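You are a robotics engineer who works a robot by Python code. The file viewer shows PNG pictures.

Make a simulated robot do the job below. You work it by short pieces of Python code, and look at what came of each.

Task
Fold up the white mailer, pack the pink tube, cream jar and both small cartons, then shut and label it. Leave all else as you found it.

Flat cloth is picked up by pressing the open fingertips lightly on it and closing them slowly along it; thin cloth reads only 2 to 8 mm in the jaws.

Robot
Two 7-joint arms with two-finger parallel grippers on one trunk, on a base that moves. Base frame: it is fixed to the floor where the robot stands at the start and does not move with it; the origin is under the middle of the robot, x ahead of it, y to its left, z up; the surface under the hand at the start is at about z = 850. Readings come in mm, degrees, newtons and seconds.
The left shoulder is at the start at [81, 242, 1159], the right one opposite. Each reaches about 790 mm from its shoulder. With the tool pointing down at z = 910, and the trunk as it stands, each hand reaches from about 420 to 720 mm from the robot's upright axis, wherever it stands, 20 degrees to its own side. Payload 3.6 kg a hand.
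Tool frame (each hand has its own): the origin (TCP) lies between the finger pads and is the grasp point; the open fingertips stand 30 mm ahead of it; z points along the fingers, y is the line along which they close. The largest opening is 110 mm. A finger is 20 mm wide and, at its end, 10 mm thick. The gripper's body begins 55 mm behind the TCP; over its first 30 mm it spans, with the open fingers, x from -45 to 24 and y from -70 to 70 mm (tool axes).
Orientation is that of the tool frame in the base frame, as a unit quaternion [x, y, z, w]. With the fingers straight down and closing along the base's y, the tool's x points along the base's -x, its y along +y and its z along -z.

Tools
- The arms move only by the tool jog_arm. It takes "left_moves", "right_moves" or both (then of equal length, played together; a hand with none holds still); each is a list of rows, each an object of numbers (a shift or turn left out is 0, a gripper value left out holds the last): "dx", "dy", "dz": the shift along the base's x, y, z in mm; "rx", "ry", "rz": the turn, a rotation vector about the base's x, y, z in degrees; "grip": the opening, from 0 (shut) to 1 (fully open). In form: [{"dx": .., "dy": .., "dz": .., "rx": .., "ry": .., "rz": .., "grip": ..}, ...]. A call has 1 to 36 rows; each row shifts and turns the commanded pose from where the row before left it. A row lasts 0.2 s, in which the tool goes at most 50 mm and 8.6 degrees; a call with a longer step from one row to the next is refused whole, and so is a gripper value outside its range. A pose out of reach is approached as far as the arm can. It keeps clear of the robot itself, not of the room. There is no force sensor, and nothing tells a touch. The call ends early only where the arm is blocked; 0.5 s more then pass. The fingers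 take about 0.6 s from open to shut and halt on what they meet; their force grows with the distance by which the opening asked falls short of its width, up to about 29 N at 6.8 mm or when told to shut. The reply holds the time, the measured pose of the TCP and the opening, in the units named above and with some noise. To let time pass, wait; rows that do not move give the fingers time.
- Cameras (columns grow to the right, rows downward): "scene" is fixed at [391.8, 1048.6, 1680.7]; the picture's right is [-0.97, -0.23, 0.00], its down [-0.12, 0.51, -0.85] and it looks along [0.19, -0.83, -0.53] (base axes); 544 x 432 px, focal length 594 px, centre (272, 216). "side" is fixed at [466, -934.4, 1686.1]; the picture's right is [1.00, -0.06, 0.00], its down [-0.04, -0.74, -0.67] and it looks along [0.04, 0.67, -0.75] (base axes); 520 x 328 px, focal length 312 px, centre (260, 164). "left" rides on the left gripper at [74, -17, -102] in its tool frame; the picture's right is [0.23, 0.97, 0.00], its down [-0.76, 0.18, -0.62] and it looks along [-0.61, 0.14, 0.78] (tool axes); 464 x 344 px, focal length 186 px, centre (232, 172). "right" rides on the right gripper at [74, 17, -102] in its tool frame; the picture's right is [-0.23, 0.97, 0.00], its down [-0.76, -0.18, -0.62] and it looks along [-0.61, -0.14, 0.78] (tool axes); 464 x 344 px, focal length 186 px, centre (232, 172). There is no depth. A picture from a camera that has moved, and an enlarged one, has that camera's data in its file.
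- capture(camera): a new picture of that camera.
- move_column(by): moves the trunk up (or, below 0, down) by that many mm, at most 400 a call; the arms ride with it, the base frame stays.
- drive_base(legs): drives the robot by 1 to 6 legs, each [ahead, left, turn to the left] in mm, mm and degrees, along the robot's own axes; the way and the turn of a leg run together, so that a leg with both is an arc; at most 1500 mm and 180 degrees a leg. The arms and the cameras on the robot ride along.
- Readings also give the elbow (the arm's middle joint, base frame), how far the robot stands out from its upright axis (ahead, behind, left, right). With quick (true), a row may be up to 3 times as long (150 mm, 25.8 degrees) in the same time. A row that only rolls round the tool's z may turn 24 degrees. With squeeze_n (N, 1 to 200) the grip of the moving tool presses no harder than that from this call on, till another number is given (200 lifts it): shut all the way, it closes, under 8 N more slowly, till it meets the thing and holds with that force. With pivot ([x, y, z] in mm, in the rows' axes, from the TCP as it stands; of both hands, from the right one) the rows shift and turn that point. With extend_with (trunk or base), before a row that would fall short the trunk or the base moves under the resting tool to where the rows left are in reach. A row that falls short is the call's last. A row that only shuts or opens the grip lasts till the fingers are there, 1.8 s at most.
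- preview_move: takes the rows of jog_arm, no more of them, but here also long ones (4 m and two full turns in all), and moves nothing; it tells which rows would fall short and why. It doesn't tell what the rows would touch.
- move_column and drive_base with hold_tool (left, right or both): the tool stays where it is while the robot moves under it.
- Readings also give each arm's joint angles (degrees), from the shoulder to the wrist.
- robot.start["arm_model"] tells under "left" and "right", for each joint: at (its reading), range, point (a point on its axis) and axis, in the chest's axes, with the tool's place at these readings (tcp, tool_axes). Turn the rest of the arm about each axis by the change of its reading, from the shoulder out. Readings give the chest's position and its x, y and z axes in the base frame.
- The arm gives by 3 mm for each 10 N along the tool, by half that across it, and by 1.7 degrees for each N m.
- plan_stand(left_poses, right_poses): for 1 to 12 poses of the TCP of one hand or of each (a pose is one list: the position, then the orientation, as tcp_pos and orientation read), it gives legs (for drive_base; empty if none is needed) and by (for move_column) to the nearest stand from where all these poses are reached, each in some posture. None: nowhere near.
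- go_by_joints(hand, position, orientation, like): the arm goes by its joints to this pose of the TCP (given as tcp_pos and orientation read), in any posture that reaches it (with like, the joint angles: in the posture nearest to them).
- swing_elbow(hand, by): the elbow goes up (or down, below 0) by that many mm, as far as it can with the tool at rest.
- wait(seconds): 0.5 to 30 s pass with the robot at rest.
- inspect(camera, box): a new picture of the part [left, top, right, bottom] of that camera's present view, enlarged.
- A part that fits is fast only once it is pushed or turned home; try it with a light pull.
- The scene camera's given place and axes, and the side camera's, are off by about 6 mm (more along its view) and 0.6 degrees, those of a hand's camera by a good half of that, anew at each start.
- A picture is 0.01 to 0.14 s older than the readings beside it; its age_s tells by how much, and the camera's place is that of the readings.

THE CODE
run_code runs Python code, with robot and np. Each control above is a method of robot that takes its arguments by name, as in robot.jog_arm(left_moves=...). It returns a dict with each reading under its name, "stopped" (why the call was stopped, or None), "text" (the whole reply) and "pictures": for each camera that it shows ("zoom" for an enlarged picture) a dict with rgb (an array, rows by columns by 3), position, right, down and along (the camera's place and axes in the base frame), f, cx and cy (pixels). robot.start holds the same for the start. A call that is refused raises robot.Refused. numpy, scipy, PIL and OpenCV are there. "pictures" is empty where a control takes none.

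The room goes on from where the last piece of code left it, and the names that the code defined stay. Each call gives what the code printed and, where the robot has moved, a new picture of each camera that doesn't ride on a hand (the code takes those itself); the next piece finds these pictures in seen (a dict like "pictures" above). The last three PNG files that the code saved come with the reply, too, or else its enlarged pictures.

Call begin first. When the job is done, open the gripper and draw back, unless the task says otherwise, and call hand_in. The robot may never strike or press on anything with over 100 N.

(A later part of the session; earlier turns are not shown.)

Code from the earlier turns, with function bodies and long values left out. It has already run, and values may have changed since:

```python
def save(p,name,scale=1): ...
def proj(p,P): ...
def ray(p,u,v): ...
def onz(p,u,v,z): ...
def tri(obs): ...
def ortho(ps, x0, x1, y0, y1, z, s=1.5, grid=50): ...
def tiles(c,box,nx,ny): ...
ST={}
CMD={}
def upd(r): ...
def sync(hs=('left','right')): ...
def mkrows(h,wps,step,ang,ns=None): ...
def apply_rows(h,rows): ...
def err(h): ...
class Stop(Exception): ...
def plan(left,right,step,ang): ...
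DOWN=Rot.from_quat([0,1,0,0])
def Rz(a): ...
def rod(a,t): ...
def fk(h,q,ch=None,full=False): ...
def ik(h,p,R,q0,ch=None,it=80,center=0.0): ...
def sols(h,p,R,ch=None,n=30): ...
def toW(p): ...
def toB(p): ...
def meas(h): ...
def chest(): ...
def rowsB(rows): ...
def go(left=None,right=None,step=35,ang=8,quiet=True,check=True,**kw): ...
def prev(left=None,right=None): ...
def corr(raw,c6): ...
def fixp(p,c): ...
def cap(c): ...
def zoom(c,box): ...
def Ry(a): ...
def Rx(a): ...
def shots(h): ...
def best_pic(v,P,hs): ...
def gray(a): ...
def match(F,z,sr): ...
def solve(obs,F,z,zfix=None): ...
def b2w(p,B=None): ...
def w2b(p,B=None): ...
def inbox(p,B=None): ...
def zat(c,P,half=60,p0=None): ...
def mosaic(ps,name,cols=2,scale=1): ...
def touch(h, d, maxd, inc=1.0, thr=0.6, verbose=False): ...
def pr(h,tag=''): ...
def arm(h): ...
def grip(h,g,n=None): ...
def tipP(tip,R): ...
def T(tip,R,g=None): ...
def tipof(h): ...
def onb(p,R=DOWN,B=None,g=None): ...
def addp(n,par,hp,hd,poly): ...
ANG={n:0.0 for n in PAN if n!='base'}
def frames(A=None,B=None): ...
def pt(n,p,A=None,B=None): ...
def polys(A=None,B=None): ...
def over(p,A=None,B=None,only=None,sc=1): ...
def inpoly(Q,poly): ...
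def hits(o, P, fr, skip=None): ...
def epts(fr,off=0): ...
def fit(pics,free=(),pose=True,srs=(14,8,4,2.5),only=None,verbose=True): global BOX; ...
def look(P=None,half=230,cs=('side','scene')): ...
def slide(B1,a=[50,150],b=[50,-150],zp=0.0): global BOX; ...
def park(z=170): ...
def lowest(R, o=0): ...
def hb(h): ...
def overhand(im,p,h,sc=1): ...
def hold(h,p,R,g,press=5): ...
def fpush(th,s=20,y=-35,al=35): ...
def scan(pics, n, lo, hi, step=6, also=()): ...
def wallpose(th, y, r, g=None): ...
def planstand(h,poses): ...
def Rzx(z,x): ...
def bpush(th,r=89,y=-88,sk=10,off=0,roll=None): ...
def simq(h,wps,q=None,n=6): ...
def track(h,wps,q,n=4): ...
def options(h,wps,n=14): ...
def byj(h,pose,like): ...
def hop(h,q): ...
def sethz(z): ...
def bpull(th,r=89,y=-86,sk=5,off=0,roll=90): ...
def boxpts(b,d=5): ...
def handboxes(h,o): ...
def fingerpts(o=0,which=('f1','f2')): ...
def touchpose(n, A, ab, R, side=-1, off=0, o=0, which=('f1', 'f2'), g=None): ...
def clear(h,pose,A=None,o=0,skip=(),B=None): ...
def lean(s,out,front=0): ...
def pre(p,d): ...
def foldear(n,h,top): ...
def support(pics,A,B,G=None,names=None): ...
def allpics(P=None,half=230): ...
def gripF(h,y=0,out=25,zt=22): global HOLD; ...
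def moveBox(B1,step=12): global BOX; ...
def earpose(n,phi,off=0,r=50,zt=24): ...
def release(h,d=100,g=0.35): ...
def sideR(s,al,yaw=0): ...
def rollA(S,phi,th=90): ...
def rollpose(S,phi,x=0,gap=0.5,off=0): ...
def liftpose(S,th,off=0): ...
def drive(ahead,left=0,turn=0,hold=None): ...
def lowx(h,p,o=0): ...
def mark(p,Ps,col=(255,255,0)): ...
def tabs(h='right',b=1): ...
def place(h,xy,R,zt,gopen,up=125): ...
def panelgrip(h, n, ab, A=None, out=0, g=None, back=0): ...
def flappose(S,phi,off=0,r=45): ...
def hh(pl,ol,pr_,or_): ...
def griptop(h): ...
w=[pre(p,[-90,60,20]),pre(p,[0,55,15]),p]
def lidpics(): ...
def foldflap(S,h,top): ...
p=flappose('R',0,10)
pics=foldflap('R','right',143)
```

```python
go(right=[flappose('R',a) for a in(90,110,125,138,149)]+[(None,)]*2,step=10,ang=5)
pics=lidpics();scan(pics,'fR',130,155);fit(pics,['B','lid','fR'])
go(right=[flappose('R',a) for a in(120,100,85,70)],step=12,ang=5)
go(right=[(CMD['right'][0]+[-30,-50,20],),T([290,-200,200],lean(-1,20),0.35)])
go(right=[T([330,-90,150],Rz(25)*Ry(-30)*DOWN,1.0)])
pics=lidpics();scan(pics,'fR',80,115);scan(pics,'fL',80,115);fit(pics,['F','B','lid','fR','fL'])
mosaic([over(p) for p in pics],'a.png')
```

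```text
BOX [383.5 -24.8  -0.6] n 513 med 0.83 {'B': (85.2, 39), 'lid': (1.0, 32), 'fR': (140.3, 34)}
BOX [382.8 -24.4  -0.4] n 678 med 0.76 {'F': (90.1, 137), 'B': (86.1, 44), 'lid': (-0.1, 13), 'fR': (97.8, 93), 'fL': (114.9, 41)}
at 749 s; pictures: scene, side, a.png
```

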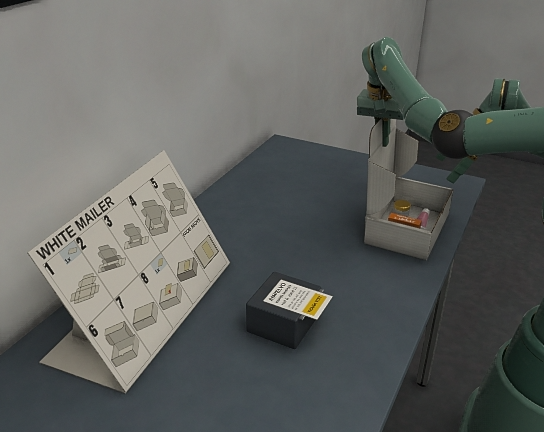

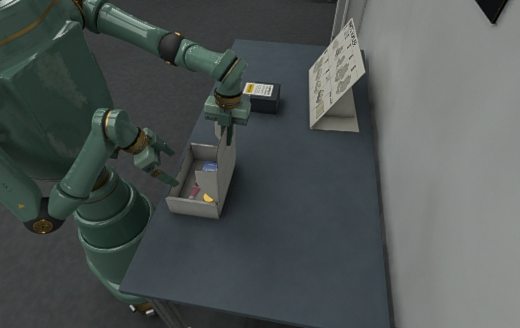

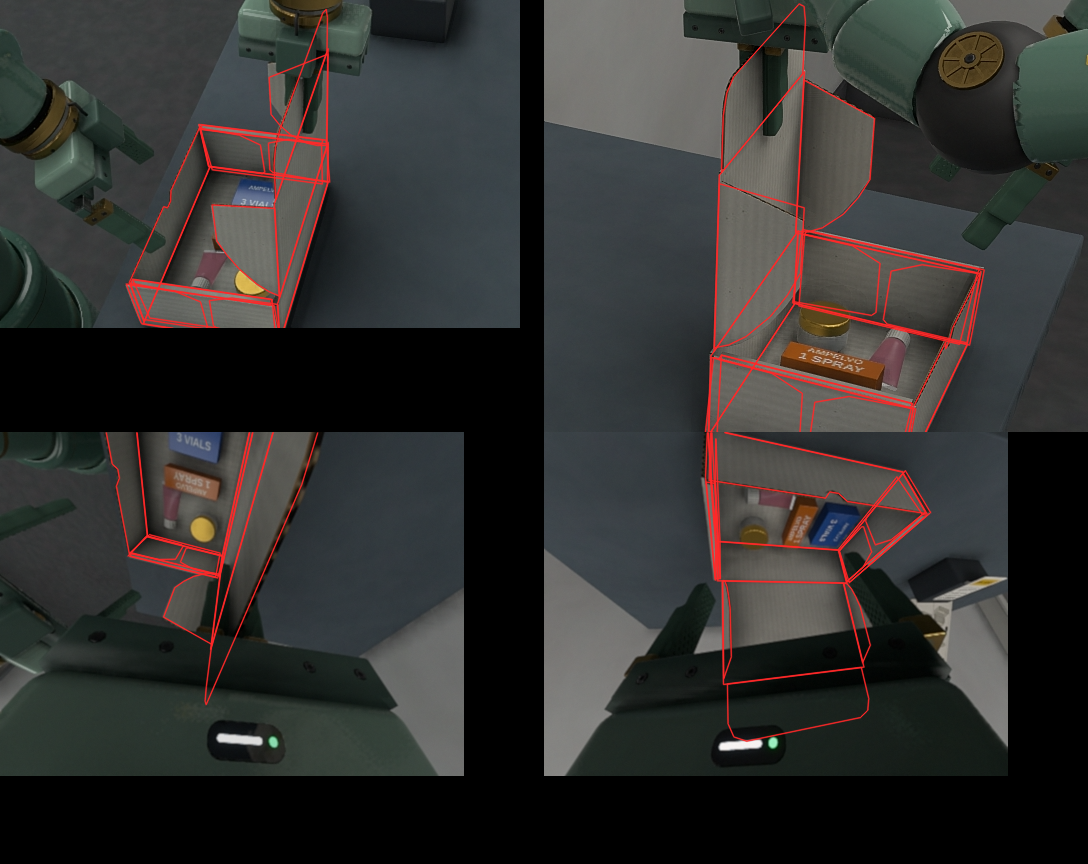

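```python
ANG['fL']=95;fit(pics,['F','B','lid','fR','fL'],srs=(5,3,2.5))
def tuckgrip(tau,back=0,g=None): return panelgrip('left','tuck',(317,20),{'tuck':tau},out=8,back=back,g=g)
ph=onb([-76,-65,24],lean(-1,30))
for tau in(0,45,90,106):
    p=tuckgrip(tau);print(tau,clear('left',p,{'tuck':tau},3,['tuck']),hh(p,3,ph,3))
print(clear('right',ph,o=3,skip=['F']))
go(right=[onb([-100,-150,140],lean(-1,20),g=0.4)])
gripF('right',-65,30,24)
grip('left',0.2);go(left=[tuckgrip(0)],step=10);print(grip('left',0))
print(prev(left=[tuckgrip(t) for t in(20,40,60,80,106)]));simq('left',[tuckgrip(t) for t in(30,60,90,106)])
```

```text
BOX [382.8 -24.3  -0.4] n 685 med 0.74 {'F': (90.2, 139), 'B': (86.2, 43), 'lid': (-0.2, 15), 'fR': (97.7, 91), 'fL': (96.9, 51)}
0 {'f1': (16, 'lid'), 'f2': (16, 'lid'), 'body': (31, 'tuck'), 'cam': (65, 'tuck'), 'zmin': 318} 158
45 {'f1': (16, 'lid'), 'f2': (16, 'lid'), 'body': (31, 'tuck'), 'cam': (65, 'tuck'), 'zmin': 260} 127
90 {'f1': (16, 'lid'), 'f2': (16, 'lid'), 'body': (31, 'tuck'), 'cam': (65, 'tuck'), 'zmin': 172} 85
106 {'f1': (16, 'lid'), 'f2': (13, 'lid'), 'body': (31, 'tuck'), 'cam': (51, 'fL'), 'zmin': 106} 63
{'f1': (5, 'iR'), 'f2': (4, 'iR'), 'body': (13, 'oR'), 'cam': (63, 'oR'), 'zmin': 79}
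grip 2.6
2.3
every row is in reach
q [ 81.  21. -82.  99.  86. -98.  15.] e 0.0 elbow [278. 300. 413.] wrist [371.  26. 436.]
q [  68.   24.  -85.  116.   42. -101.   27.] e 0.0 elbow [250. 315. 343.] wrist [278.  27. 355.]
q [ 44.  23. -82. 110. -16. -88.  22.] e 0.0 elbow [179. 311. 246.] wrist [238.  27. 239.]
q [ 32.  20. -75.  98. -50. -75.  28.] e 0.0 elbow [135. 294. 208.] wrist [243.  27. 174.]
at 758 s; pictures: scene, side
```

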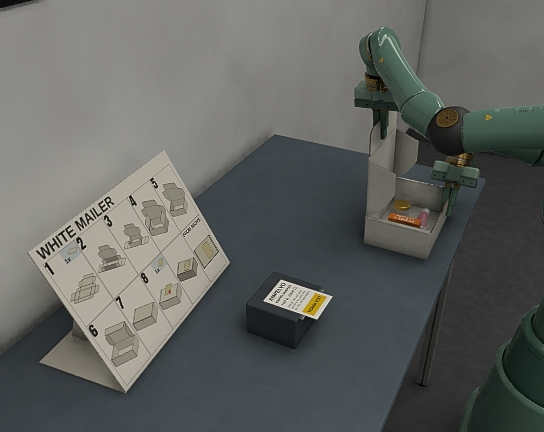

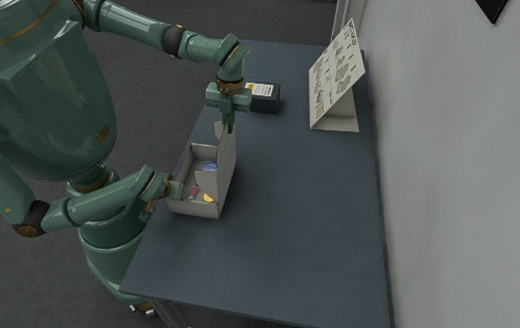

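```python
go(left=[tuckgrip(t) for t in(10,20,30,40,50)],step=10,ang=5);pr('left')
go(left=[tuckgrip(t) for t in(60,70,80,90,102)]+[(None,)]*2,step=10,ang=5);pr('left');pr('right')
ANG['tuck']=100;pics=lidpics();fit(pics,['B','lid','tuck']);a=over(pics[0])
go(left=[tuckgrip(t) for t in(90,80,70,62)],step=10,ang=5)
grip('left',0.3);go(left=[tuckgrip(62,back=75)],step=20)
pics=lidpics();scan(pics,'tuck',45,80);fit(pics,['B','lid','tuck'])
mosaic([a,over(pics[0]),over(pics[1]),over(pics[2])],'a.png')
```

```text
cmd [439.2  -0.5 256.8] meas [437.8  -1.2 257.3] err [-1.4 -0.7  0.5] [ 0.4  0.7 -0. ] open 2.2 chest [-36.5 -26.7 469.5]
 cmd [426.   -0.5 216.2] meas [424.1  -1.9 216.6] err [-1.9 -1.5  0.4] [0.2 0.1 0.2] open 2.2 chest [-36.3 -26.9 469.5]
 cmd [ 306.3 -103.8   50. ] meas [ 305.5 -103.5   51.2] err [-0.7  0.2  1.2] [-0.4 -0.1 -0. ] open 2.6 chest [-36.3 -26.9 469.5]
BOX [383.4 -24.9  -0.4] n 542 med 0.48 {'B': (85.0, 41), 'lid': (2.0, 19), 'tuck': (99.8, 128)}
BOX [382.9 -25.3  -0.3] n 566 med 0.46 {'B': (84.3, 41), 'lid': (1.9, 17), 'tuck': (61.2, 137)}
at 767 s; pictures: scene, side, a.png
```

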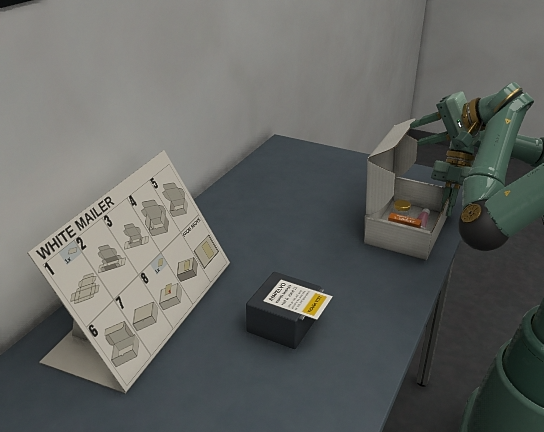

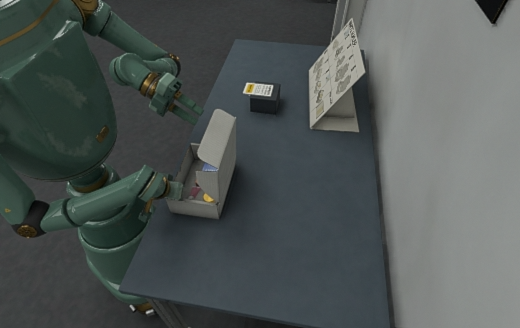

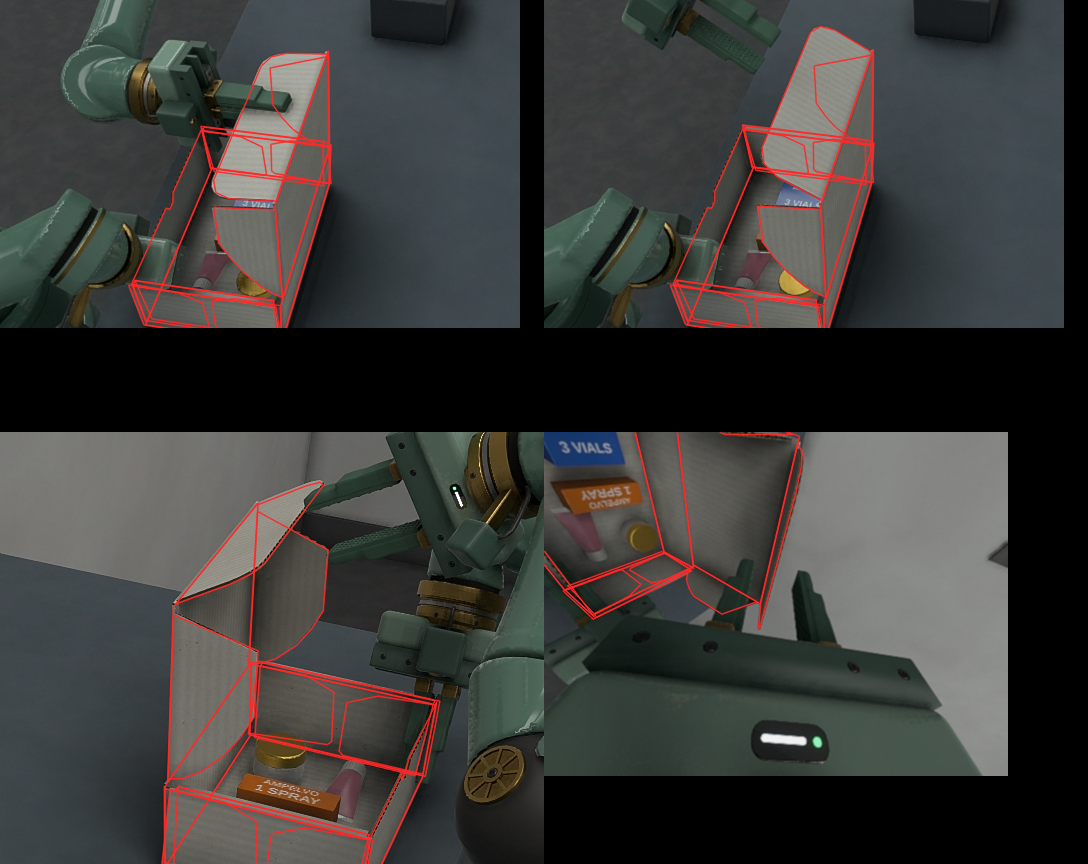

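```python
go(left=[T([330,150,260],lean(1,25,20),0)]);grip('left',0)
drive(-55,hold='right')
pics=lidpics();fit(pics,['F','B','lid','tuck'])
def lidA(al,Bv=None,tau=None):
    Bv=np.interp(al,[75,94],[90,86]) if Bv is None else Bv
    A={'B':Bv,'lid':180-al-Bv}
    if tau is not None: A['tuck']=tau
    return A
def lidpose(al,r=120,y=None,off=0,Bv=None):
    R=lean(1,np.interp(al,[45,90],[30,55]));y=np.interp(al,[45,90],[15,65]) if y is None else y
    return touchpose('lid',lidA(al,Bv),(149+r,y),R,-1,off)
for al in(94,80,68,58,45):
    p=lidpose(al);print(al,w2b(p[0]+p[1].apply([0,0,30])),clear('left',p,lidA(al),0,['lid']),clear('right',CMD['right'],lidA(al),3,['F'])['body'])
p=lidpose(94,off=10);w=[pre(p,[-90,110,30]),pre(p,[0,85,30]),p]
print(prev(left=w+[lidpose(a) for a in(80,60,45)]));arm('left')
```

```text
robot [-109.9  -23.5] 0.1999999999999993 chest [-90.7 -26.2 470. ]
BOX [382.7 -26.4  -0.3] n 735 med 0.57 {'F': (90.1, 72), 'B': (84.1, 41), 'lid': (2.1, 41), 'tuck': (61.2, 140)}
94 [107.   65.  192.8] {'f1': (14, 'fL'), 'f2': (0, 'fL'), 'body': (21, 'tuck'), 'cam': (89, 'lid'), 'zmin': 180} (12, 'oR')
80 [ 69.7  53.9 195. ] {'f1': (17, 'tuck'), 'f2': (3, 'tuck'), 'body': (20, 'tuck'), 'cam': (76, 'lid'), 'zmin': 198} (12, 'oR')
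68 [ 43.4  40.6 190.8] {'f1': (22, 'tuck'), 'f2': (8, 'tuck'), 'body': (22, 'tuck'), 'cam': (63, 'lid'), 'zmin': 212} (1, 'fR')
58 [ 23.6  29.4 183.3] {'f1': (25, 'tuck'), 'f2': (11, 'tuck'), 'body': (34, 'lid'), 'cam': (59, 'lid'), 'zmin': 219} (-9, 'fR')
45 [ -0.3  15.  167.9] {'f1': (28, 'tuck'), 'f2': (15, 'tuck'), 'body': (48, 'lid'), 'cam': (63, 'lid'), 'zmin': 223} (-14, 'fR')
every row is in reach
left q [  36.2   50.3  -27.4  135.8  105.2 -109.6    1. ] elbow [ 61.2 446.8 308.1]
at 771 s; pictures: scene, side, 1509_zoom.png, 1511_zoom.png
```

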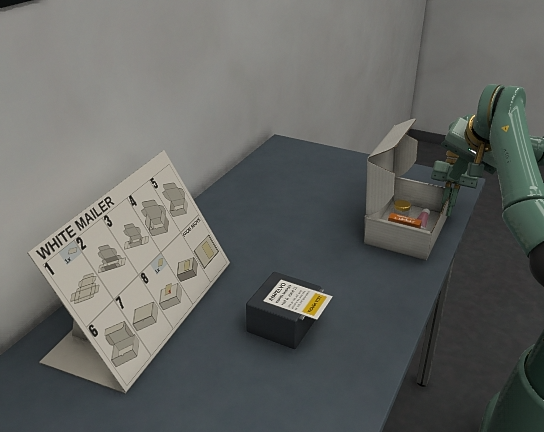

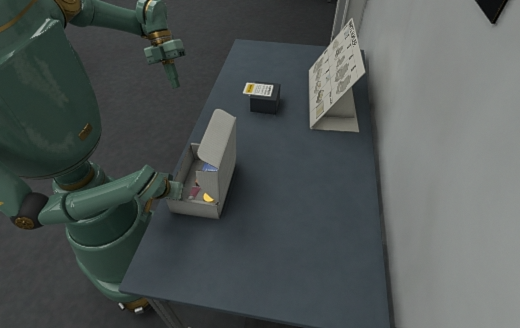

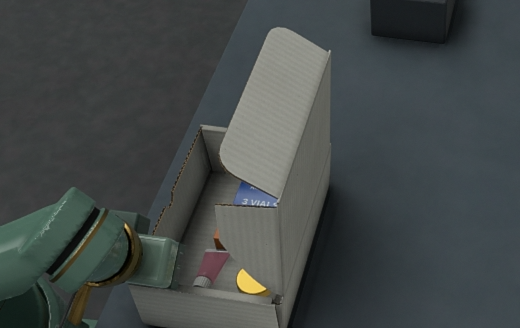

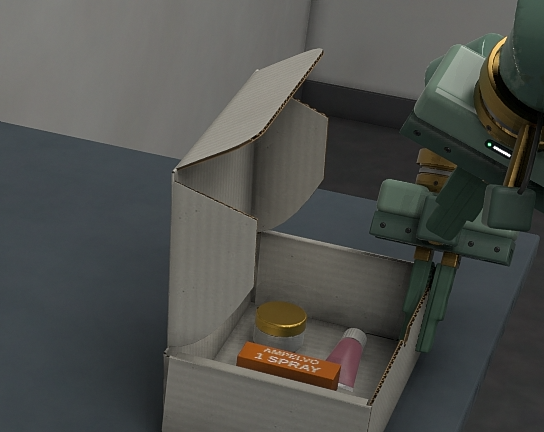

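```python
release('right',100,0.35)
RB=Rz(25)*Ry(-55)*Rz(90)*DOWN
ps=touchpose('F',{},(-76-52,-25),RB,-1,0.5)
go(right=[onb([-130,-120,120],Rz(15)*Ry(-25)*Rz(90)*DOWN,g=0),pre(ps,[-25,0,15])]);arm('right')
pics=lidpics();fit(pics,['F','B','lid','tuck'])
ps=touchpose('F',{},(-76-52,-25),RB,-1,0.5);go(right=[ps],step=6)
p=lidpose(94,r=110,off=10);go(left=[pre(p,[-90,110,30]),pre(p,[0,85,30]),p],step=25);arm('left')
go(left=[lidpose(a,r=np.interp(a,[55,94],[120,110])) for a in(94,86,78,70,62,55)],step=8,ang=4);pr('left')
ANG.update(lidA(55));pics=lidpics();fit(pics,['F','B','lid','tuck','fL','fR'])
mosaic([over(p) for p in pics[:2]]+[pics[0],pics[3]],'a.png')
```

```text
right q [  9.1  26.3 -59.9 118.5  -2.2 -67.1 -22.3] elbow [ -25.6 -384.3  182.5]
BOX [382.6 -26.5  -0.3] n 857 med 0.69 {'F': (90.2, 137), 'B': (84.0, 42), 'lid': (2.3, 43), 'tuck': (61.1, 140)}
left q [  65.4    6.4  -28.1   28.5  113.5 -100.1  -57.4] elbow [211.1 235.6 346.5]
 cmd [400.6  17.  204.7] meas [401.5  18.  204.4] err [ 0.9  1.  -0.3] [ 0.2 -0.1  0.3] open 0.0 chest [-91.2 -26.4 468.4]
BOX [384.7 -31.5  -3.7] n 351 med 0.69 {'F': (89.3, 33), 'B': (87.6, 30), 'lid': (39.9, 76), 'tuck': (46.8, 48), 'fL': (78.8, 20), 'fR': (97.6, 14)}
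at 784 s; pictures: scene, side, a.png
```

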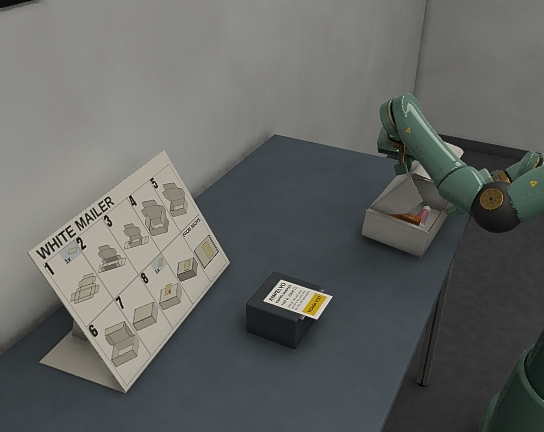

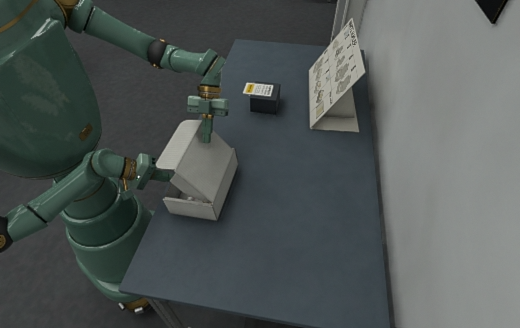

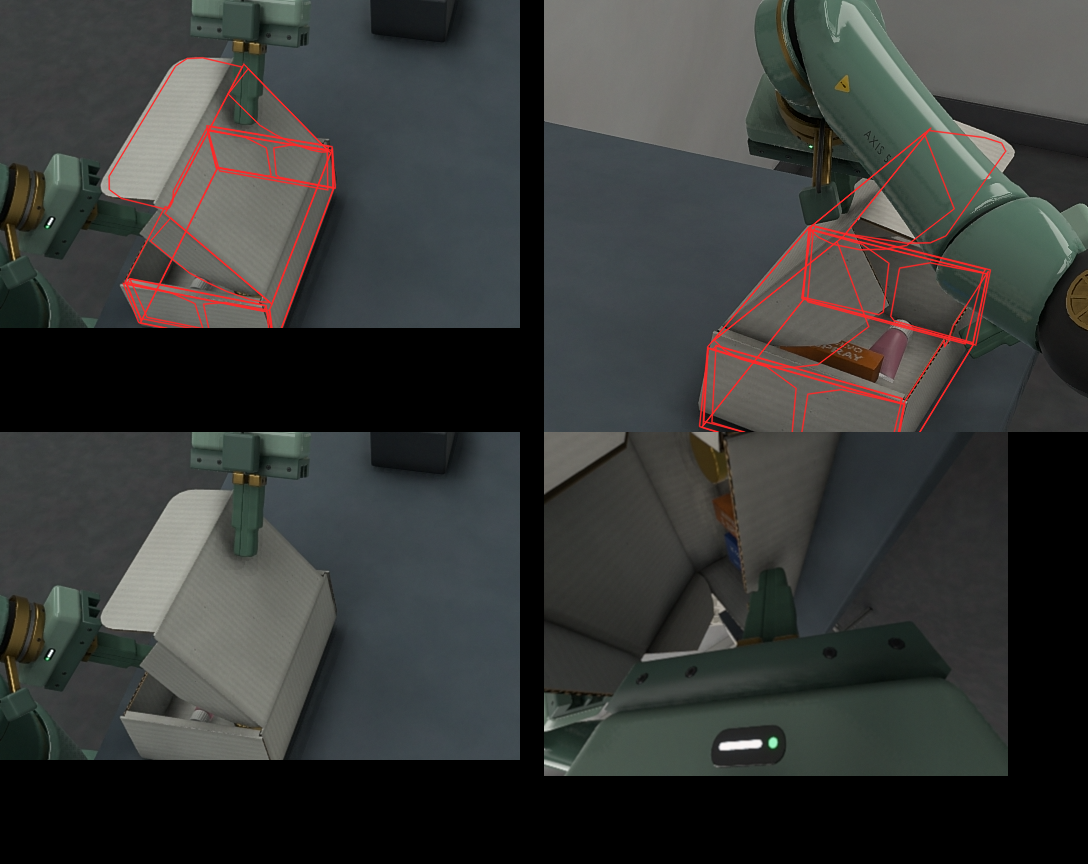

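```python
BOX=[382.6,-26.5,-0.3]
def lidpose(al,r=120,y=20,off=0,Bv=None,ln=30):
    return touchpose('lid',lidA(al,Bv),(149+r,y),lean(1,ln),-1,off)
go(left=[lidpose(a,r=r,y=26,ln=35) for a,r in((57,114),(62,110),(70,108),(78,108),(84,108))],step=5,ang=3)
ANG.update(B=89,lid=16,tuck=61,fL=96,fR=97.5,F=90)
pics=lidpics();scan(pics,'lid',0,35);fit(pics,['F','B','lid','tuck'])
mosaic([over(p) for p in pics],'a.png')
```

```text
BOX [383.7 -32.3  -1.6] n 571 med 0.57 {'F': (90.6, 86), 'B': (90.5, 29), 'lid': (14.2, 41), 'tuck': (60.4, 95)}
at 788 s; pictures: scene, side, a.png
```

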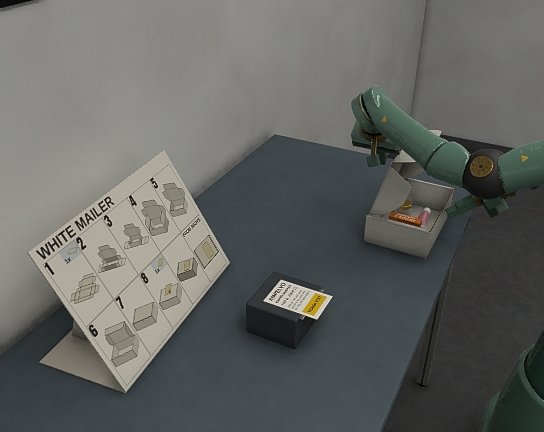

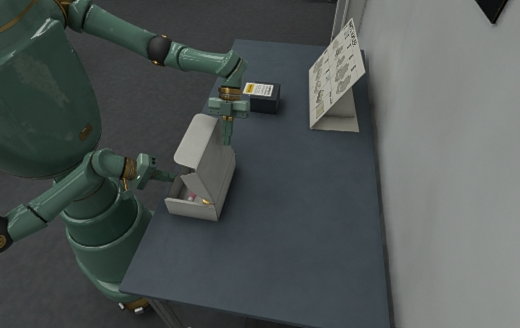

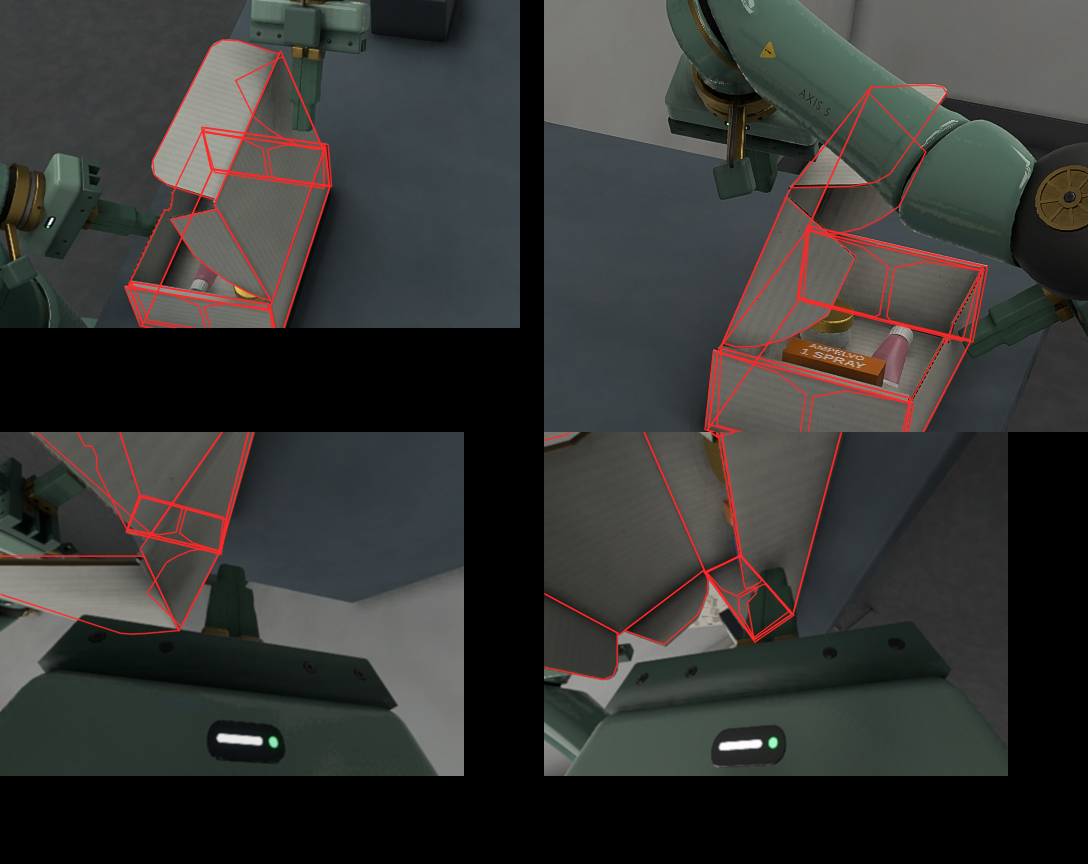

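```python
ps=touchpose('F',{},(-76-52,-20),RB,-1,0.5);go(right=[ps],step=4)
print(clear('left',lidpose(75,r=132,y=-12),lidA(75),0,['lid']))
go(left=[lidpose(75,r=132,y=-12,off=8)],step=12)
go(left=[lidpose(a,r=np.interp(a,[44,75],[104,132]),y=-12) for a in(75,68,60,52,44)],step=6,ang=4);pr('left')
ANG.update(lidA(44));pics=allpics(b2w([0,0,90]),140);fit(pics,['F','B','lid','tuck'])
mosaic([over(p) for p in pics[:2]]+[pics[0],pics[1]],'a.png')
```

```text
{'f1': (15, 'tuck'), 'f2': (5, 'tuck'), 'body': (35, 'tuck'), 'cam': (46, 'tuck'), 'zmin': 260}
 cmd [393.4 -29.6 181.4] meas [392.3 -30.1 182.5] err [-1.  -0.5  1.1] [ 0.1  0.2 -0.1] open 0.0 chest [-90.4 -26.1 470.3]
BOX [384.1 -31.3  -1.5] n 543 med 0.46 {'F': (91.0, 98), 'B': (90.7, 31), 'lid': (44.1, 96), 'tuck': (62.1, 96)}
at 793 s; pictures: scene, side, a.png
```

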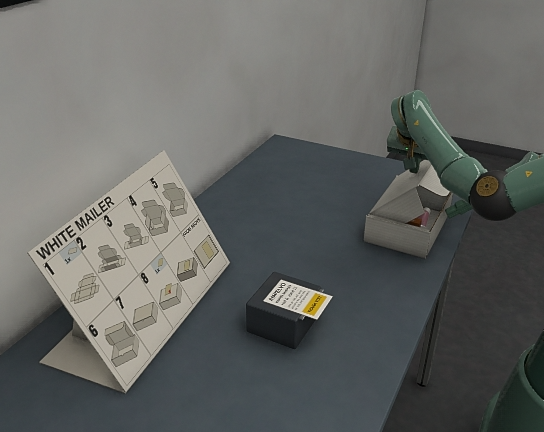

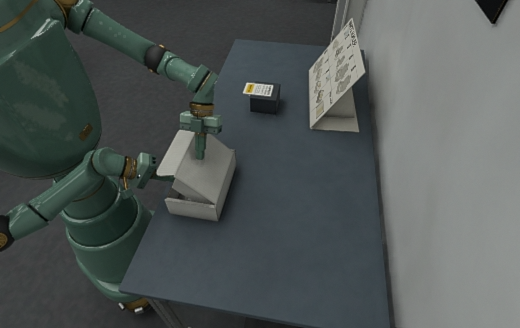

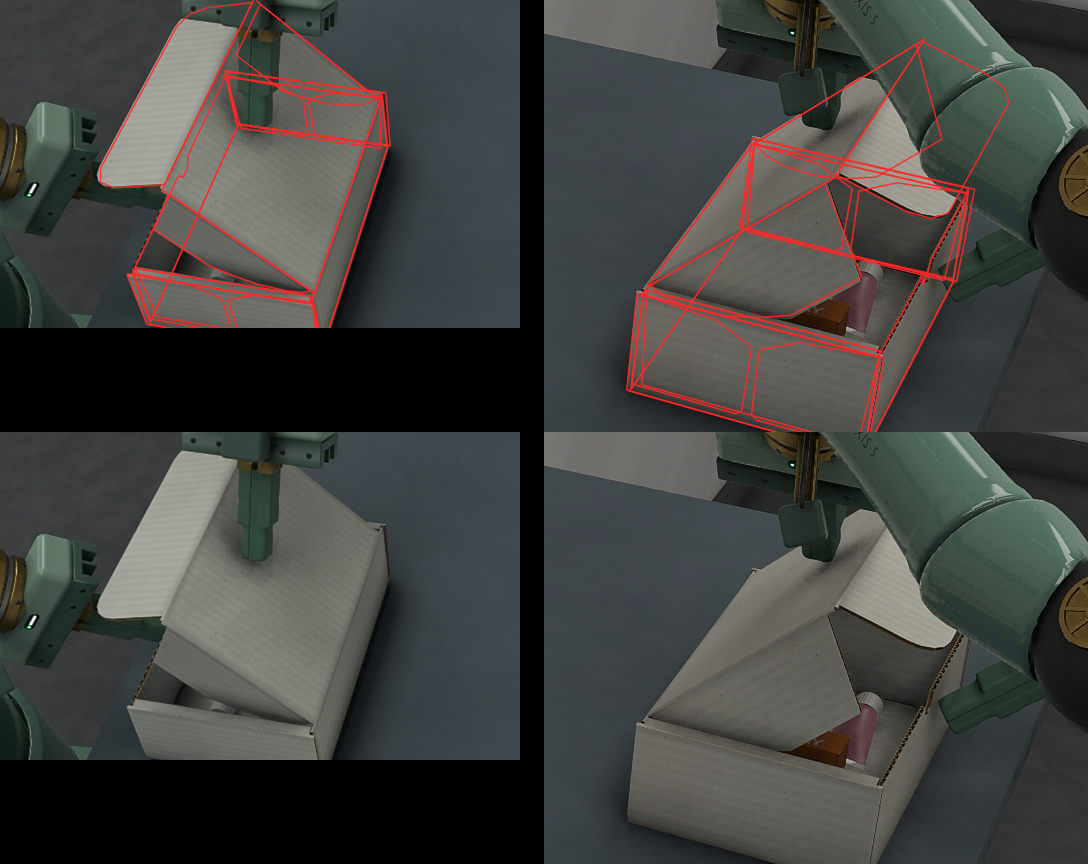

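```python
def tuckpose(al,tau,r=48,y=-22,off=0,Bv=90): return touchpose('tuck',lidA(al,Bv,tau),(298+r,y),RB,-1,off)
seq=[(45,62),(44,72),(43,82),(41,92),(38,100),(34,105),(31,108)]
for al,tau in seq:
    pl=lidpose(al,r=100,y=-12);p=tuckpose(al,tau);print(al,tau,w2b(p[0]+p[1].apply([0,0,30])),w2b(pt('tuck',(365,0),lidA(al,90,tau))),hh(pl,0,p,0),clear('right',p,lidA(al,90,tau),0,['tuck'])['f2'])
p=tuckpose(45,62,off=8)
go(right=[pre(ps,[-45,-12,15]),pre(p,[-55,-18,-5]),pre(p,[-15,-5,8]),p],step=20);arm('right')
go(left=[lidpose(al,r=100,y=-12) for al,tau in seq],right=[tuckpose(al,tau) for al,tau in seq],step=4,ang=4);pr('left');pr('right')
ANG.update(lidA(31,90,108));pics=allpics(b2w([-10,0,80]),140);fit(pics,['F','B','lid','tuck']);print('tip',w2b(pt('tuck',(365,0))))
mosaic([over(p) for p in pics[:2]]+[pics[1],pics[3]],'a.png')
```

```text
45 62 [-77.9 -22.  174.5] [-93.4  -0.  160.3] 68 (38, 'lid')
44 72 [-77.4 -22.  162.8] [-90.3  -0.  146.5] 71 (36, 'lid')
43 82 [-74.8 -22.  151.5] [-85.   0. 134.] 67 (35, 'lid')
41 92 [-71.2 -22.  138.7] [-78.6   0.  120.2] 61 (34, 'lid')
38 100 [-69.2 -22.  126.7] [-72.9  -0.  107.1] 57 (35, 'lid')
34 105 [-70.5 -22.  115. ] [-69.3   0.   94.5] 55 (34, 'lid')
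31 108 [-71.1 -22.  106.5] [-66.8  -0.   86. ] 55 (30, 'F')
right q [  7.5  12.  -41.9 131.2  18.1 -89.4 -40.9] elbow [ -26.2 -313.1  164.2]
 cmd [380.  -28.2 161.4] meas [379.8 -28.  161.5] err [-0.2  0.3  0.1] [ 0.2  0.2 -0.1] open 0.0 chest [-91.1 -26.4 470.4]
 cmd [289.9 -61.3 123.7] meas [290.4 -61.6 123. ] err [ 0.5 -0.2 -0.7] [-0.1 -0.   0.1] open 0.0 chest [-91.1 -26.4 470.4]
BOX [381.7 -29.4   0.2] n 318 med 0.83 {'F': (93.6, 9), 'B': (85.3, 30), 'lid': (65.7, 57), 'tuck': (95.4, 68)}
tip [-75.2   0.   85.1]
at 801 s; pictures: scene, side, a.png
```

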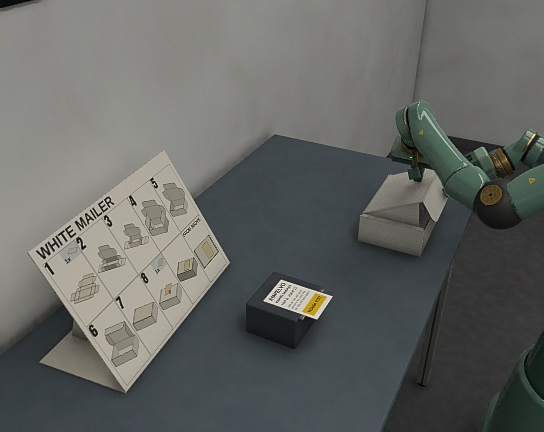

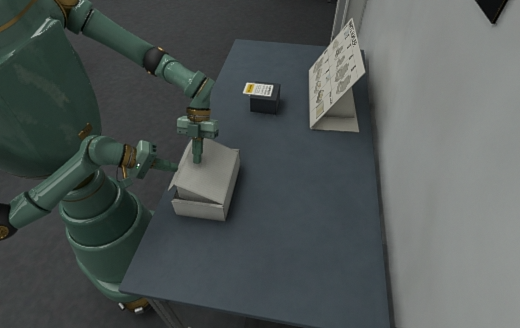

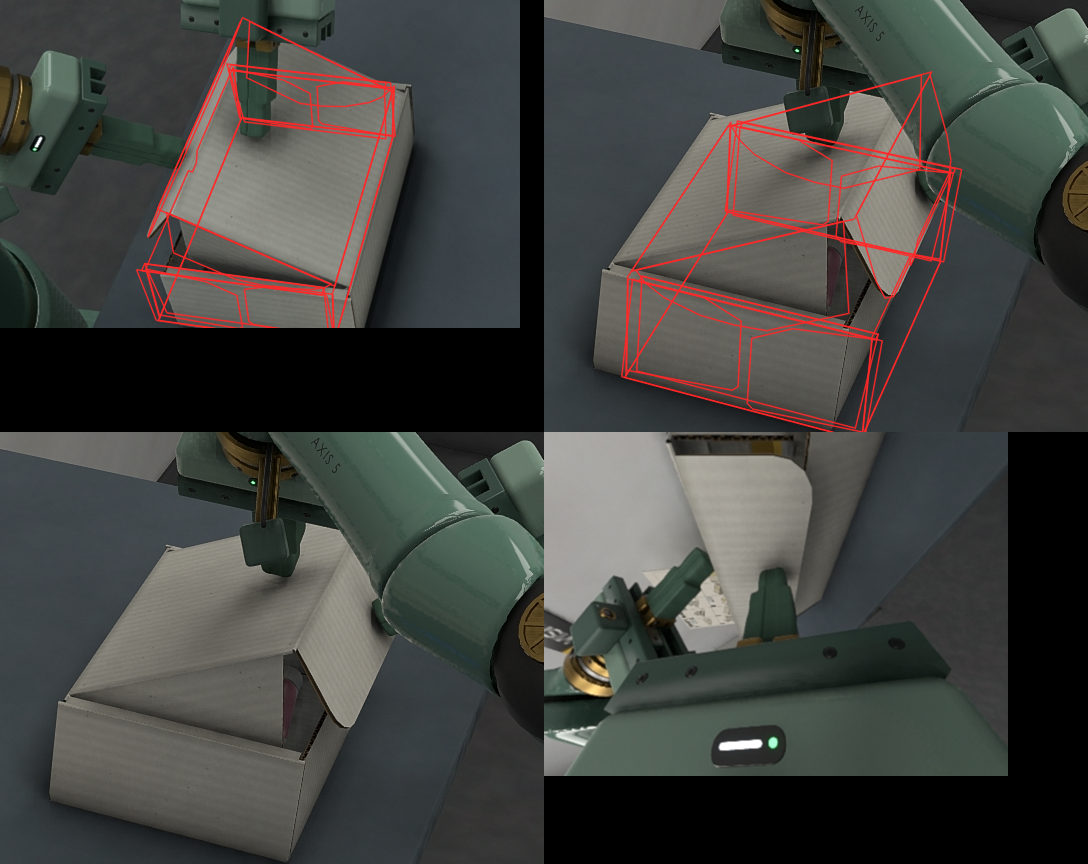

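```python
go(right=[(CMD['right'][0]+[-12,-3,12],),(CMD['right'][0]+[-45,-15,25],)],step=6)
go(left=[(CMD['left'][0]+[12,0,18],),(CMD['left'][0]+[35,0,42],),(CMD['left'][0]+[60,15,65],)],step=6)
go(left=[(CMD['left'][0]+[-20,130,40],)],right=[T([230,-220,170],Rz(15)*Ry(-25)*Rz(90)*DOWN)])
BOX=[403,-31,-1.5];ANG.update(F=90,B=89,lid=30,tuck=62)
pics=allpics(b2w([0,0,90]),170);scan(pics,'lid',15,50);fit(pics,['F','B','lid','tuck'],srs=(20,12,8,4,2.5))
mosaic([over(p) for p in pics[:2]],'a.png')
def stoppose(al,r=62,y=-10,beta=38,gap=0.5,ln=15):
    R=Ry(beta)*Rx(-ln)*Rz(-90)*DOWN;o=60.
    ff='f1' if R.apply([0,1,0])[0]<0 else 'f2';fr_='f2' if ff=='f1' else 'f1'
    for it in range(6):
        p=touchpose('lid',lidA(al,90),(149+r,y),R,-1,0,o,(ff,))
        Q=w2b(p[1].apply(fingerpts(o,(fr_,)))+p[0]);o+=(77.5+gap-Q[:,0].min())/np.cos(np.radians(beta))*.9
    return (p[0],p[1],o/110),Q[Q[:,0].argmin()]
for al in(40,34,28,22):
    p,q=stoppose(al);print(al,w2b(p[0]),round(p[2]*110,1),q,clear('left',p,lidA(al,90),p[2]*110,['lid','B']),hh(p,p[2]*110,tuckpose(al,105),0))
c0,C0=chest();rb=toW(list(ST['robot x, y, heading'][:2])+[850])
def chest_at(x,y,hd,dz=0): return Rz(hd).apply(c0-rb)+[x,y,dz],Rz(hd).as_matrix()@C0
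for st in((-20,60,-15),(-20,150,-25),(-10,220,-35)):
    ch=chest_at(*st,-60);print(st)
    for h,p,q0 in(('left',stoppose(30)[0],[70,20,-60,60,100,-90,-20]),('right',tuckpose(30,105),[8,12,-42,131,18,-89,-41])):
        q,e,P=ik(h,p[0],p[1],q0,ch,80,0.2);print(' ',h,q.round(0),round(e,3),P[3].round(0),P[5].round(0))
```

```text
Traceback (most recent call last):
  File "code104", line 3, in <module>
    go(left=[(CMD['left'][0]+[-20,130,40],)],right=[T([230,-220,170],Rz(15)*Ry(-25)*Rz(90)*DOWN)])
    ~~^^^^^^^^^^^^^^^^^^^^^^^^^^^^^^^^^^^^^^^^^^^^^^^^^^^^^^^^^^^^^^^^^^^^^^^^^^^^^^^^^^^^^^^^^^^^
  File "code8", line 21, in go
    if not t.startswith('every row is in reach'): raise Stop('PREVIEW '+t)
                                                  ^^^^^^^^^^^^^^^^^^^^^^^^
Stop: PREVIEW right hand would fall short: row 4, 5 (row 4: joint 4 at its end (1 is at the shoulder); short by 18.0 mm and 3.0 degrees; the last pose is in reach with the trunk moved by 50.0 mm; with extend_with the robot looks for a place from which the rows are in reach)
at 807 s; pictures: scene, side
```

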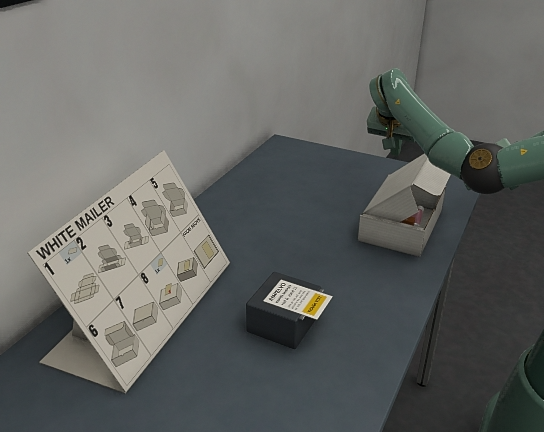

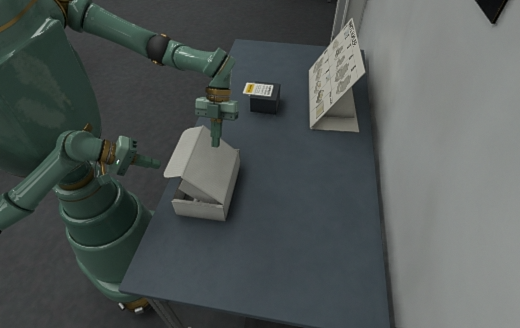

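```python
go(left=[(CMD['left'][0]+[-20,130,40],)],right=[T([255,-220,110],Rz(15)*Ry(-25)*Rz(90)*DOWN)])
BOX=[403,-31,-1.5];ANG.update(F=90,B=89,lid=36,tuck=62)
pics=allpics(b2w([0,0,90]),170);scan(pics,'lid',15,55);fit(pics,['F','B','lid','tuck'],srs=(20,12,8,4,2.5))
mosaic([over(p) for p in pics[:2]],'a.png')
def stoppose(al,r=62,y=-10,beta=38,gap=0.5,ln=15):
    R=Ry(beta)*Rx(-ln)*Rz(-90)*DOWN;o=60.
    ff='f1' if R.apply([0,1,0])[0]<0 else 'f2';fr_='f2' if ff=='f1' else 'f1'
    for it in range(6):
        p=touchpose('lid',lidA(al,90),(149+r,y),R,-1,0,o,(ff,))
        Q=w2b(p[1].apply(fingerpts(o,(fr_,)))+p[0]);o+=(77.5+gap-Q[:,0].min())/np.cos(np.radians(beta))*.9
    return (p[0],p[1],o/110),Q[Q[:,0].argmin()]
for al in(40,34,28,22):
    p,q=stoppose(al);print(al,w2b(p[0]),round(p[2]*110,1),q,clear('left',p,lidA(al,90),p[2]*110,['lid','B']),hh(p,p[2]*110,tuckpose(al,105),0))
c0,C0=chest();rb=toW(list(ST['robot x, y, heading'][:2])+[850])
def chest_at(x,y,hd,dz=0): return Rz(hd).apply(c0-rb)+[x,y,dz],Rz(hd).as_matrix()@C0
for st in((-20,60,-15),(-20,150,-25),(-10,220,-35)):
    ch=chest_at(*st,-60);print(st)
    for h,p,q0 in(('left',stoppose(30)[0],[70,20,-60,60,100,-90,-20]),('right',tuckpose(30,105),[8,12,-42,131,18,-89,-41])):
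        q,e,P=ik(h,p[0],p[1],q0,ch,80,0.2);print(' ',h,q.round(0),round(e,3),P[3].round(0),P[5].round(0))
```

```text
BOX [401.6 -30.1   0.5] n 824 med 0.55 {'F': (91.0, 66), 'B': (91.0, 36), 'lid': (44.1, 114), 'tuck': (64.7, 118)}
40 [ 76.   -2.2 119.3] 54.4 [78.  -0.3 77.7] {'f1': (69, 'base'), 'f2': (83, 'tuck'), 'body': (78, 'lid'), 'cam': (95, 'fL'), 'zmin': 120} 87
34 [ 74.   -2.2 113.2] 59.5 [78.  -0.3 70. ] {'f1': (62, 'base'), 'f2': (82, 'tuck'), 'body': (75, 'B'), 'cam': (92, 'oL'), 'zmin': 114} 88
28 [ 72.3  -2.2 107.1] 63.9 [78.  -0.3 62.6] {'f1': (54, 'base'), 'f2': (82, 'tuck'), 'body': (69, 'B'), 'cam': (86, 'oL'), 'zmin': 108} 89
22 [ 70.8  -2.2 100.9] 67.7 [78.  -0.3 55.2] {'f1': (47, 'base'), 'f2': (82, 'tuck'), 'body': (63, 'B'), 'cam': (80, 'oL'), 'zmin': 102} 90
(-20, 60, -15)
  left [  68.   -1.  -50.   31.  128. -132.    6.] 0.0 [351. 181. 293.] [587.  18. 254.]
  right [ 10.  28. -49. 136.  28. -77. -46.] 0.0 [ -24. -322.  126.] [ 166. -130.  231.]
(-20, 150, -25)
  left [  69.   -3.  -39.   25.  117. -127.    6.] 0.0 [366. 199. 300.] [587.  18. 254.]
  right [ 19.  36. -46. 129.  46. -64. -61.] 0.0 [ -73. -277.  158.] [ 166. -130.  231.]
(-10, 220, -35)
  left [  66.    4.  -40.   33.  118. -122.   11.] 0.0 [395. 233. 284.] [587.  18. 254.]
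  right [ 30.  38. -50. 118.  64. -56. -78.] 0.0 [-105. -223.  185.] [ 166. -130.  231.]
at 809 s; pictures: scene, side, a.png
```

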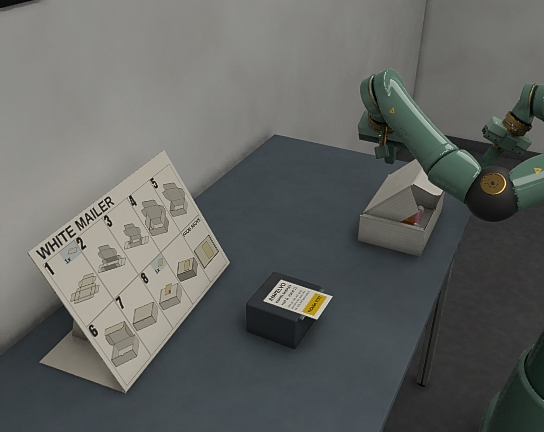

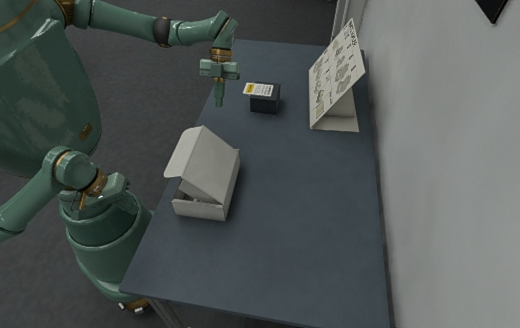

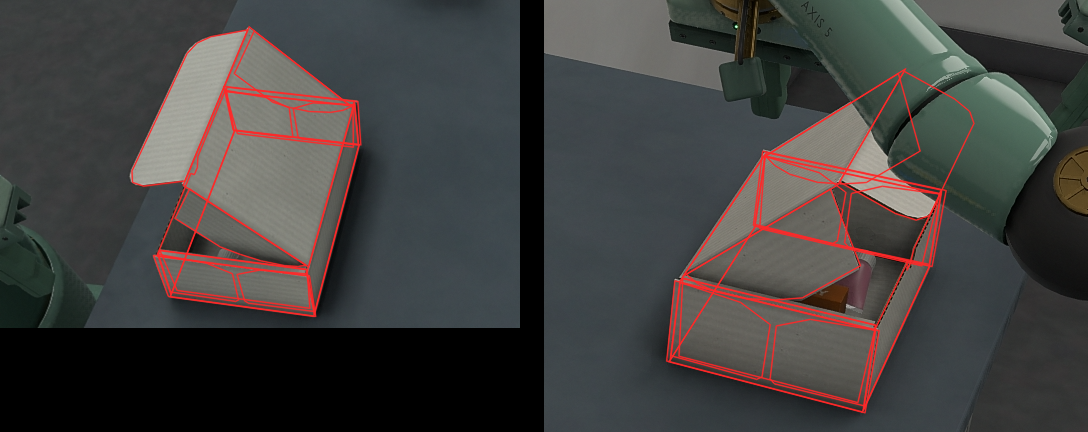

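```python
go(left=[T([350,170,200],lean(1,20))],right=[T([240,-200,150],Rz(15)*Ry(-10)*Rz(90)*DOWN)])
upd(robot.move_column(by=-50));sync()
drive(0,85);drive(0,0,-15);print(CMD['left'][0],CMD['right'][0])
drive(45)
RS=Ry(8)*lean(1,20)
pics=allpics(b2w([0,0,90]),170);fit(pics,['F','B','lid','tuck'])
pb=touchpose('B',{'B':90},(76+52,-15),RS,-1,0.5);print(clear('left',pb,None,0,['B']))
print(prev(left=[pre(pb,[0,100,140]),pre(pb,[12,0,60]),pb]))
print(prev(right=[pre(tuckpose(45,65),[-30,-20,20])]+[tuckpose(a,t) for a,t in((45,65),(38,95),(22,106))]));arm('left');arm('right')
```

```text
robot [-110.1   53.9] 0.09999999999999964 chest [-81.   56.6 420.2]
robot [-110.4   57.4] -14.8 chest [-82.5  50.6 419.9]
[387.1 137.9 178. ] [ 178.4 -199.4  128.9]
robot [-69.5  44.5] -14.8 chest [-41.7  39.6 419.3]
BOX [401.7 -30.8   0.4] n 676 med 0.52 {'F': (90.2, 29), 'B': (90.9, 34), 'lid': (44.1, 111), 'tuck': (64.2, 106)}
{'f1': (15, 'lid'), 'f2': (3, 'lid'), 'body': (16, 'lid'), 'cam': (37, 'fL'), 'zmin': 116}
every row is in reach
right hand would fall short: row 1 (row 1: joint 4 at its end (1 is at the shoulder); short by 35.0 mm and 12.0 degrees; another posture of the arm reaches the last pose; with extend_with the robot looks for a place from which the rows are in reach)
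left q [  65.2   49.5  -61.7  103.5  117.7 -101.4  -10.3] elbow [288.7 430.3 319.8]
right q [  57.1   49.7  -71.5  133.9   94.  -114.1   10.5] elbow [  35.9 -458.3  289.4]
at 815 s; pictures: scene, side, 1595_zoom.png, 1597_zoom.png
```

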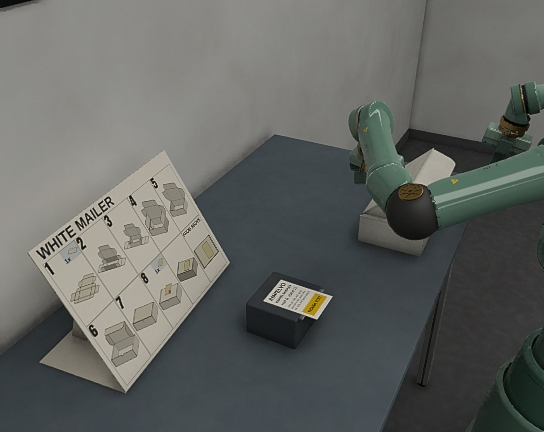

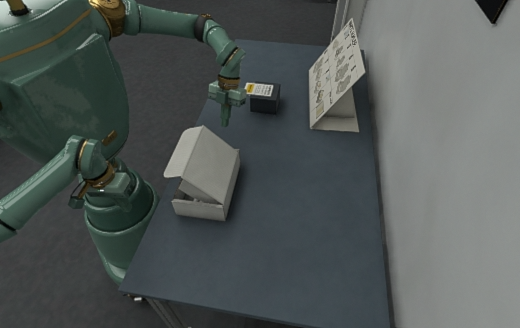

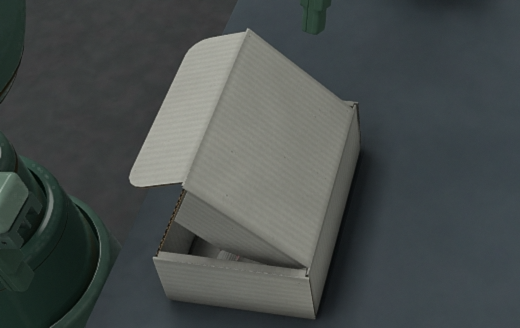

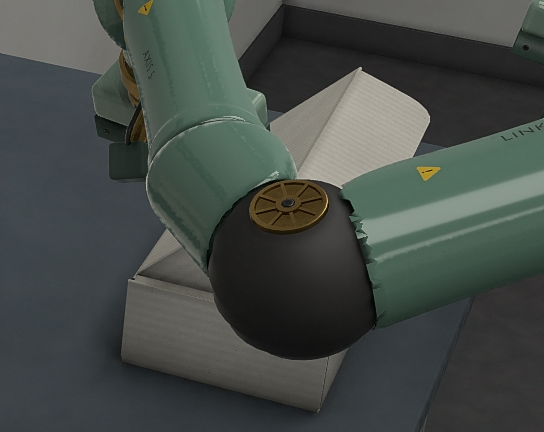

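```python
RB=Rz(12)*Ry(-40)*Rz(90)*DOWN
seq=[(45,64),(43,74),(41,84),(39,93),(36,100),(33,105),(30,108)]
def tuckpose(al,tau,r=44,y=-22,off=0,Bv=90): return touchpose('tuck',lidA(al,Bv,tau),(298+r,y),RB,-1,off)
for al,tau in(seq[0],seq[3],seq[-1],(21,104)): p=tuckpose(al,tau);print(clear('right',p,lidA(al,90,tau),0,['tuck']),hh(pb,0,p,0))
p=tuckpose(45,64,off=10);w=[pre(p,[-50,-110,10]),pre(p,[-10,-40,12]),p]
print(prev(right=w+[tuckpose(a,t) for a,t in seq]))
go(left=[pre(pb,[10,120,130]),pre(pb,[14,10,60]),pre(pb,[6,0,0])],step=20);go(left=[pb],step=3);pr('left');arm('left')
go(right=w,step=20);arm('right')
go(right=[tuckpose(al,tau) for al,tau in seq],step=4,ang=4);pr('left');pr('right')
ANG.update(lidA(30,90,106));pics=allpics(b2w([-10,0,80]),140);fit(pics,['F','B','lid','tuck']);print('tip',w2b(pt('tuck',(365,0))))
mosaic([over(p) for p in pics[:2]]+[pics[1],pics[3]],'a.png')
```

```text
{'f1': (41, 'lid'), 'f2': (33, 'lid'), 'body': (76, 'tuck'), 'cam': (110, 'tuck'), 'zmin': 198} 112
{'f1': (41, 'lid'), 'f2': (31, 'lid'), 'body': (75, 'lid'), 'cam': (107, 'lid'), 'zmin': 163} 106
{'f1': (26, 'F'), 'f2': (24, 'lid'), 'body': (60, 'lid'), 'cam': (92, 'lid'), 'zmin': 135} 113
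{'f1': (8, 'F'), 'f2': (10, 'F'), 'body': (57, 'lid'), 'cam': (89, 'lid'), 'zmin': 113} 128
right hand would fall short: row 1 (row 1: joint 4 at its end (1 is at the shoulder); short by 29.0 mm and 9.0 degrees; another posture of the arm reaches the last pose; with extend_with the robot looks for a place from which the rows are in reach)
 cmd [494.  -35.   81.4] meas [494.8 -34.8  80.6] err [ 0.8  0.2 -0.8] [ 0.2 -0.2 -0.2] open 0.0 chest [-38.1  38.8 420.2]
left q [ 67.4  13.6 -67.3  56.  105.  -91.1 -11.6] elbow [326.5 240.7 282.6]
Traceback (most recent call last):
  File "code107", line 8, in <module>
    go(right=w,step=20);arm('right')
    ~~^^^^^^^^^^^^^^^^^
  File "code8", line 21, in go
    if not t.startswith('every row is in reach'): raise Stop('PREVIEW '+t)
                                                  ^^^^^^^^^^^^^^^^^^^^^^^^
Stop: PREVIEW right hand would fall short: row 5, 6 (row 5: joint 4 at its end (1 is at the shoulder); short by 12.0 mm and 4.0 degrees; another posture of the arm reaches the last pose; with extend_with the robot looks for a place from which the rows are in reach)
at 819 s; pictures: scene, side
```

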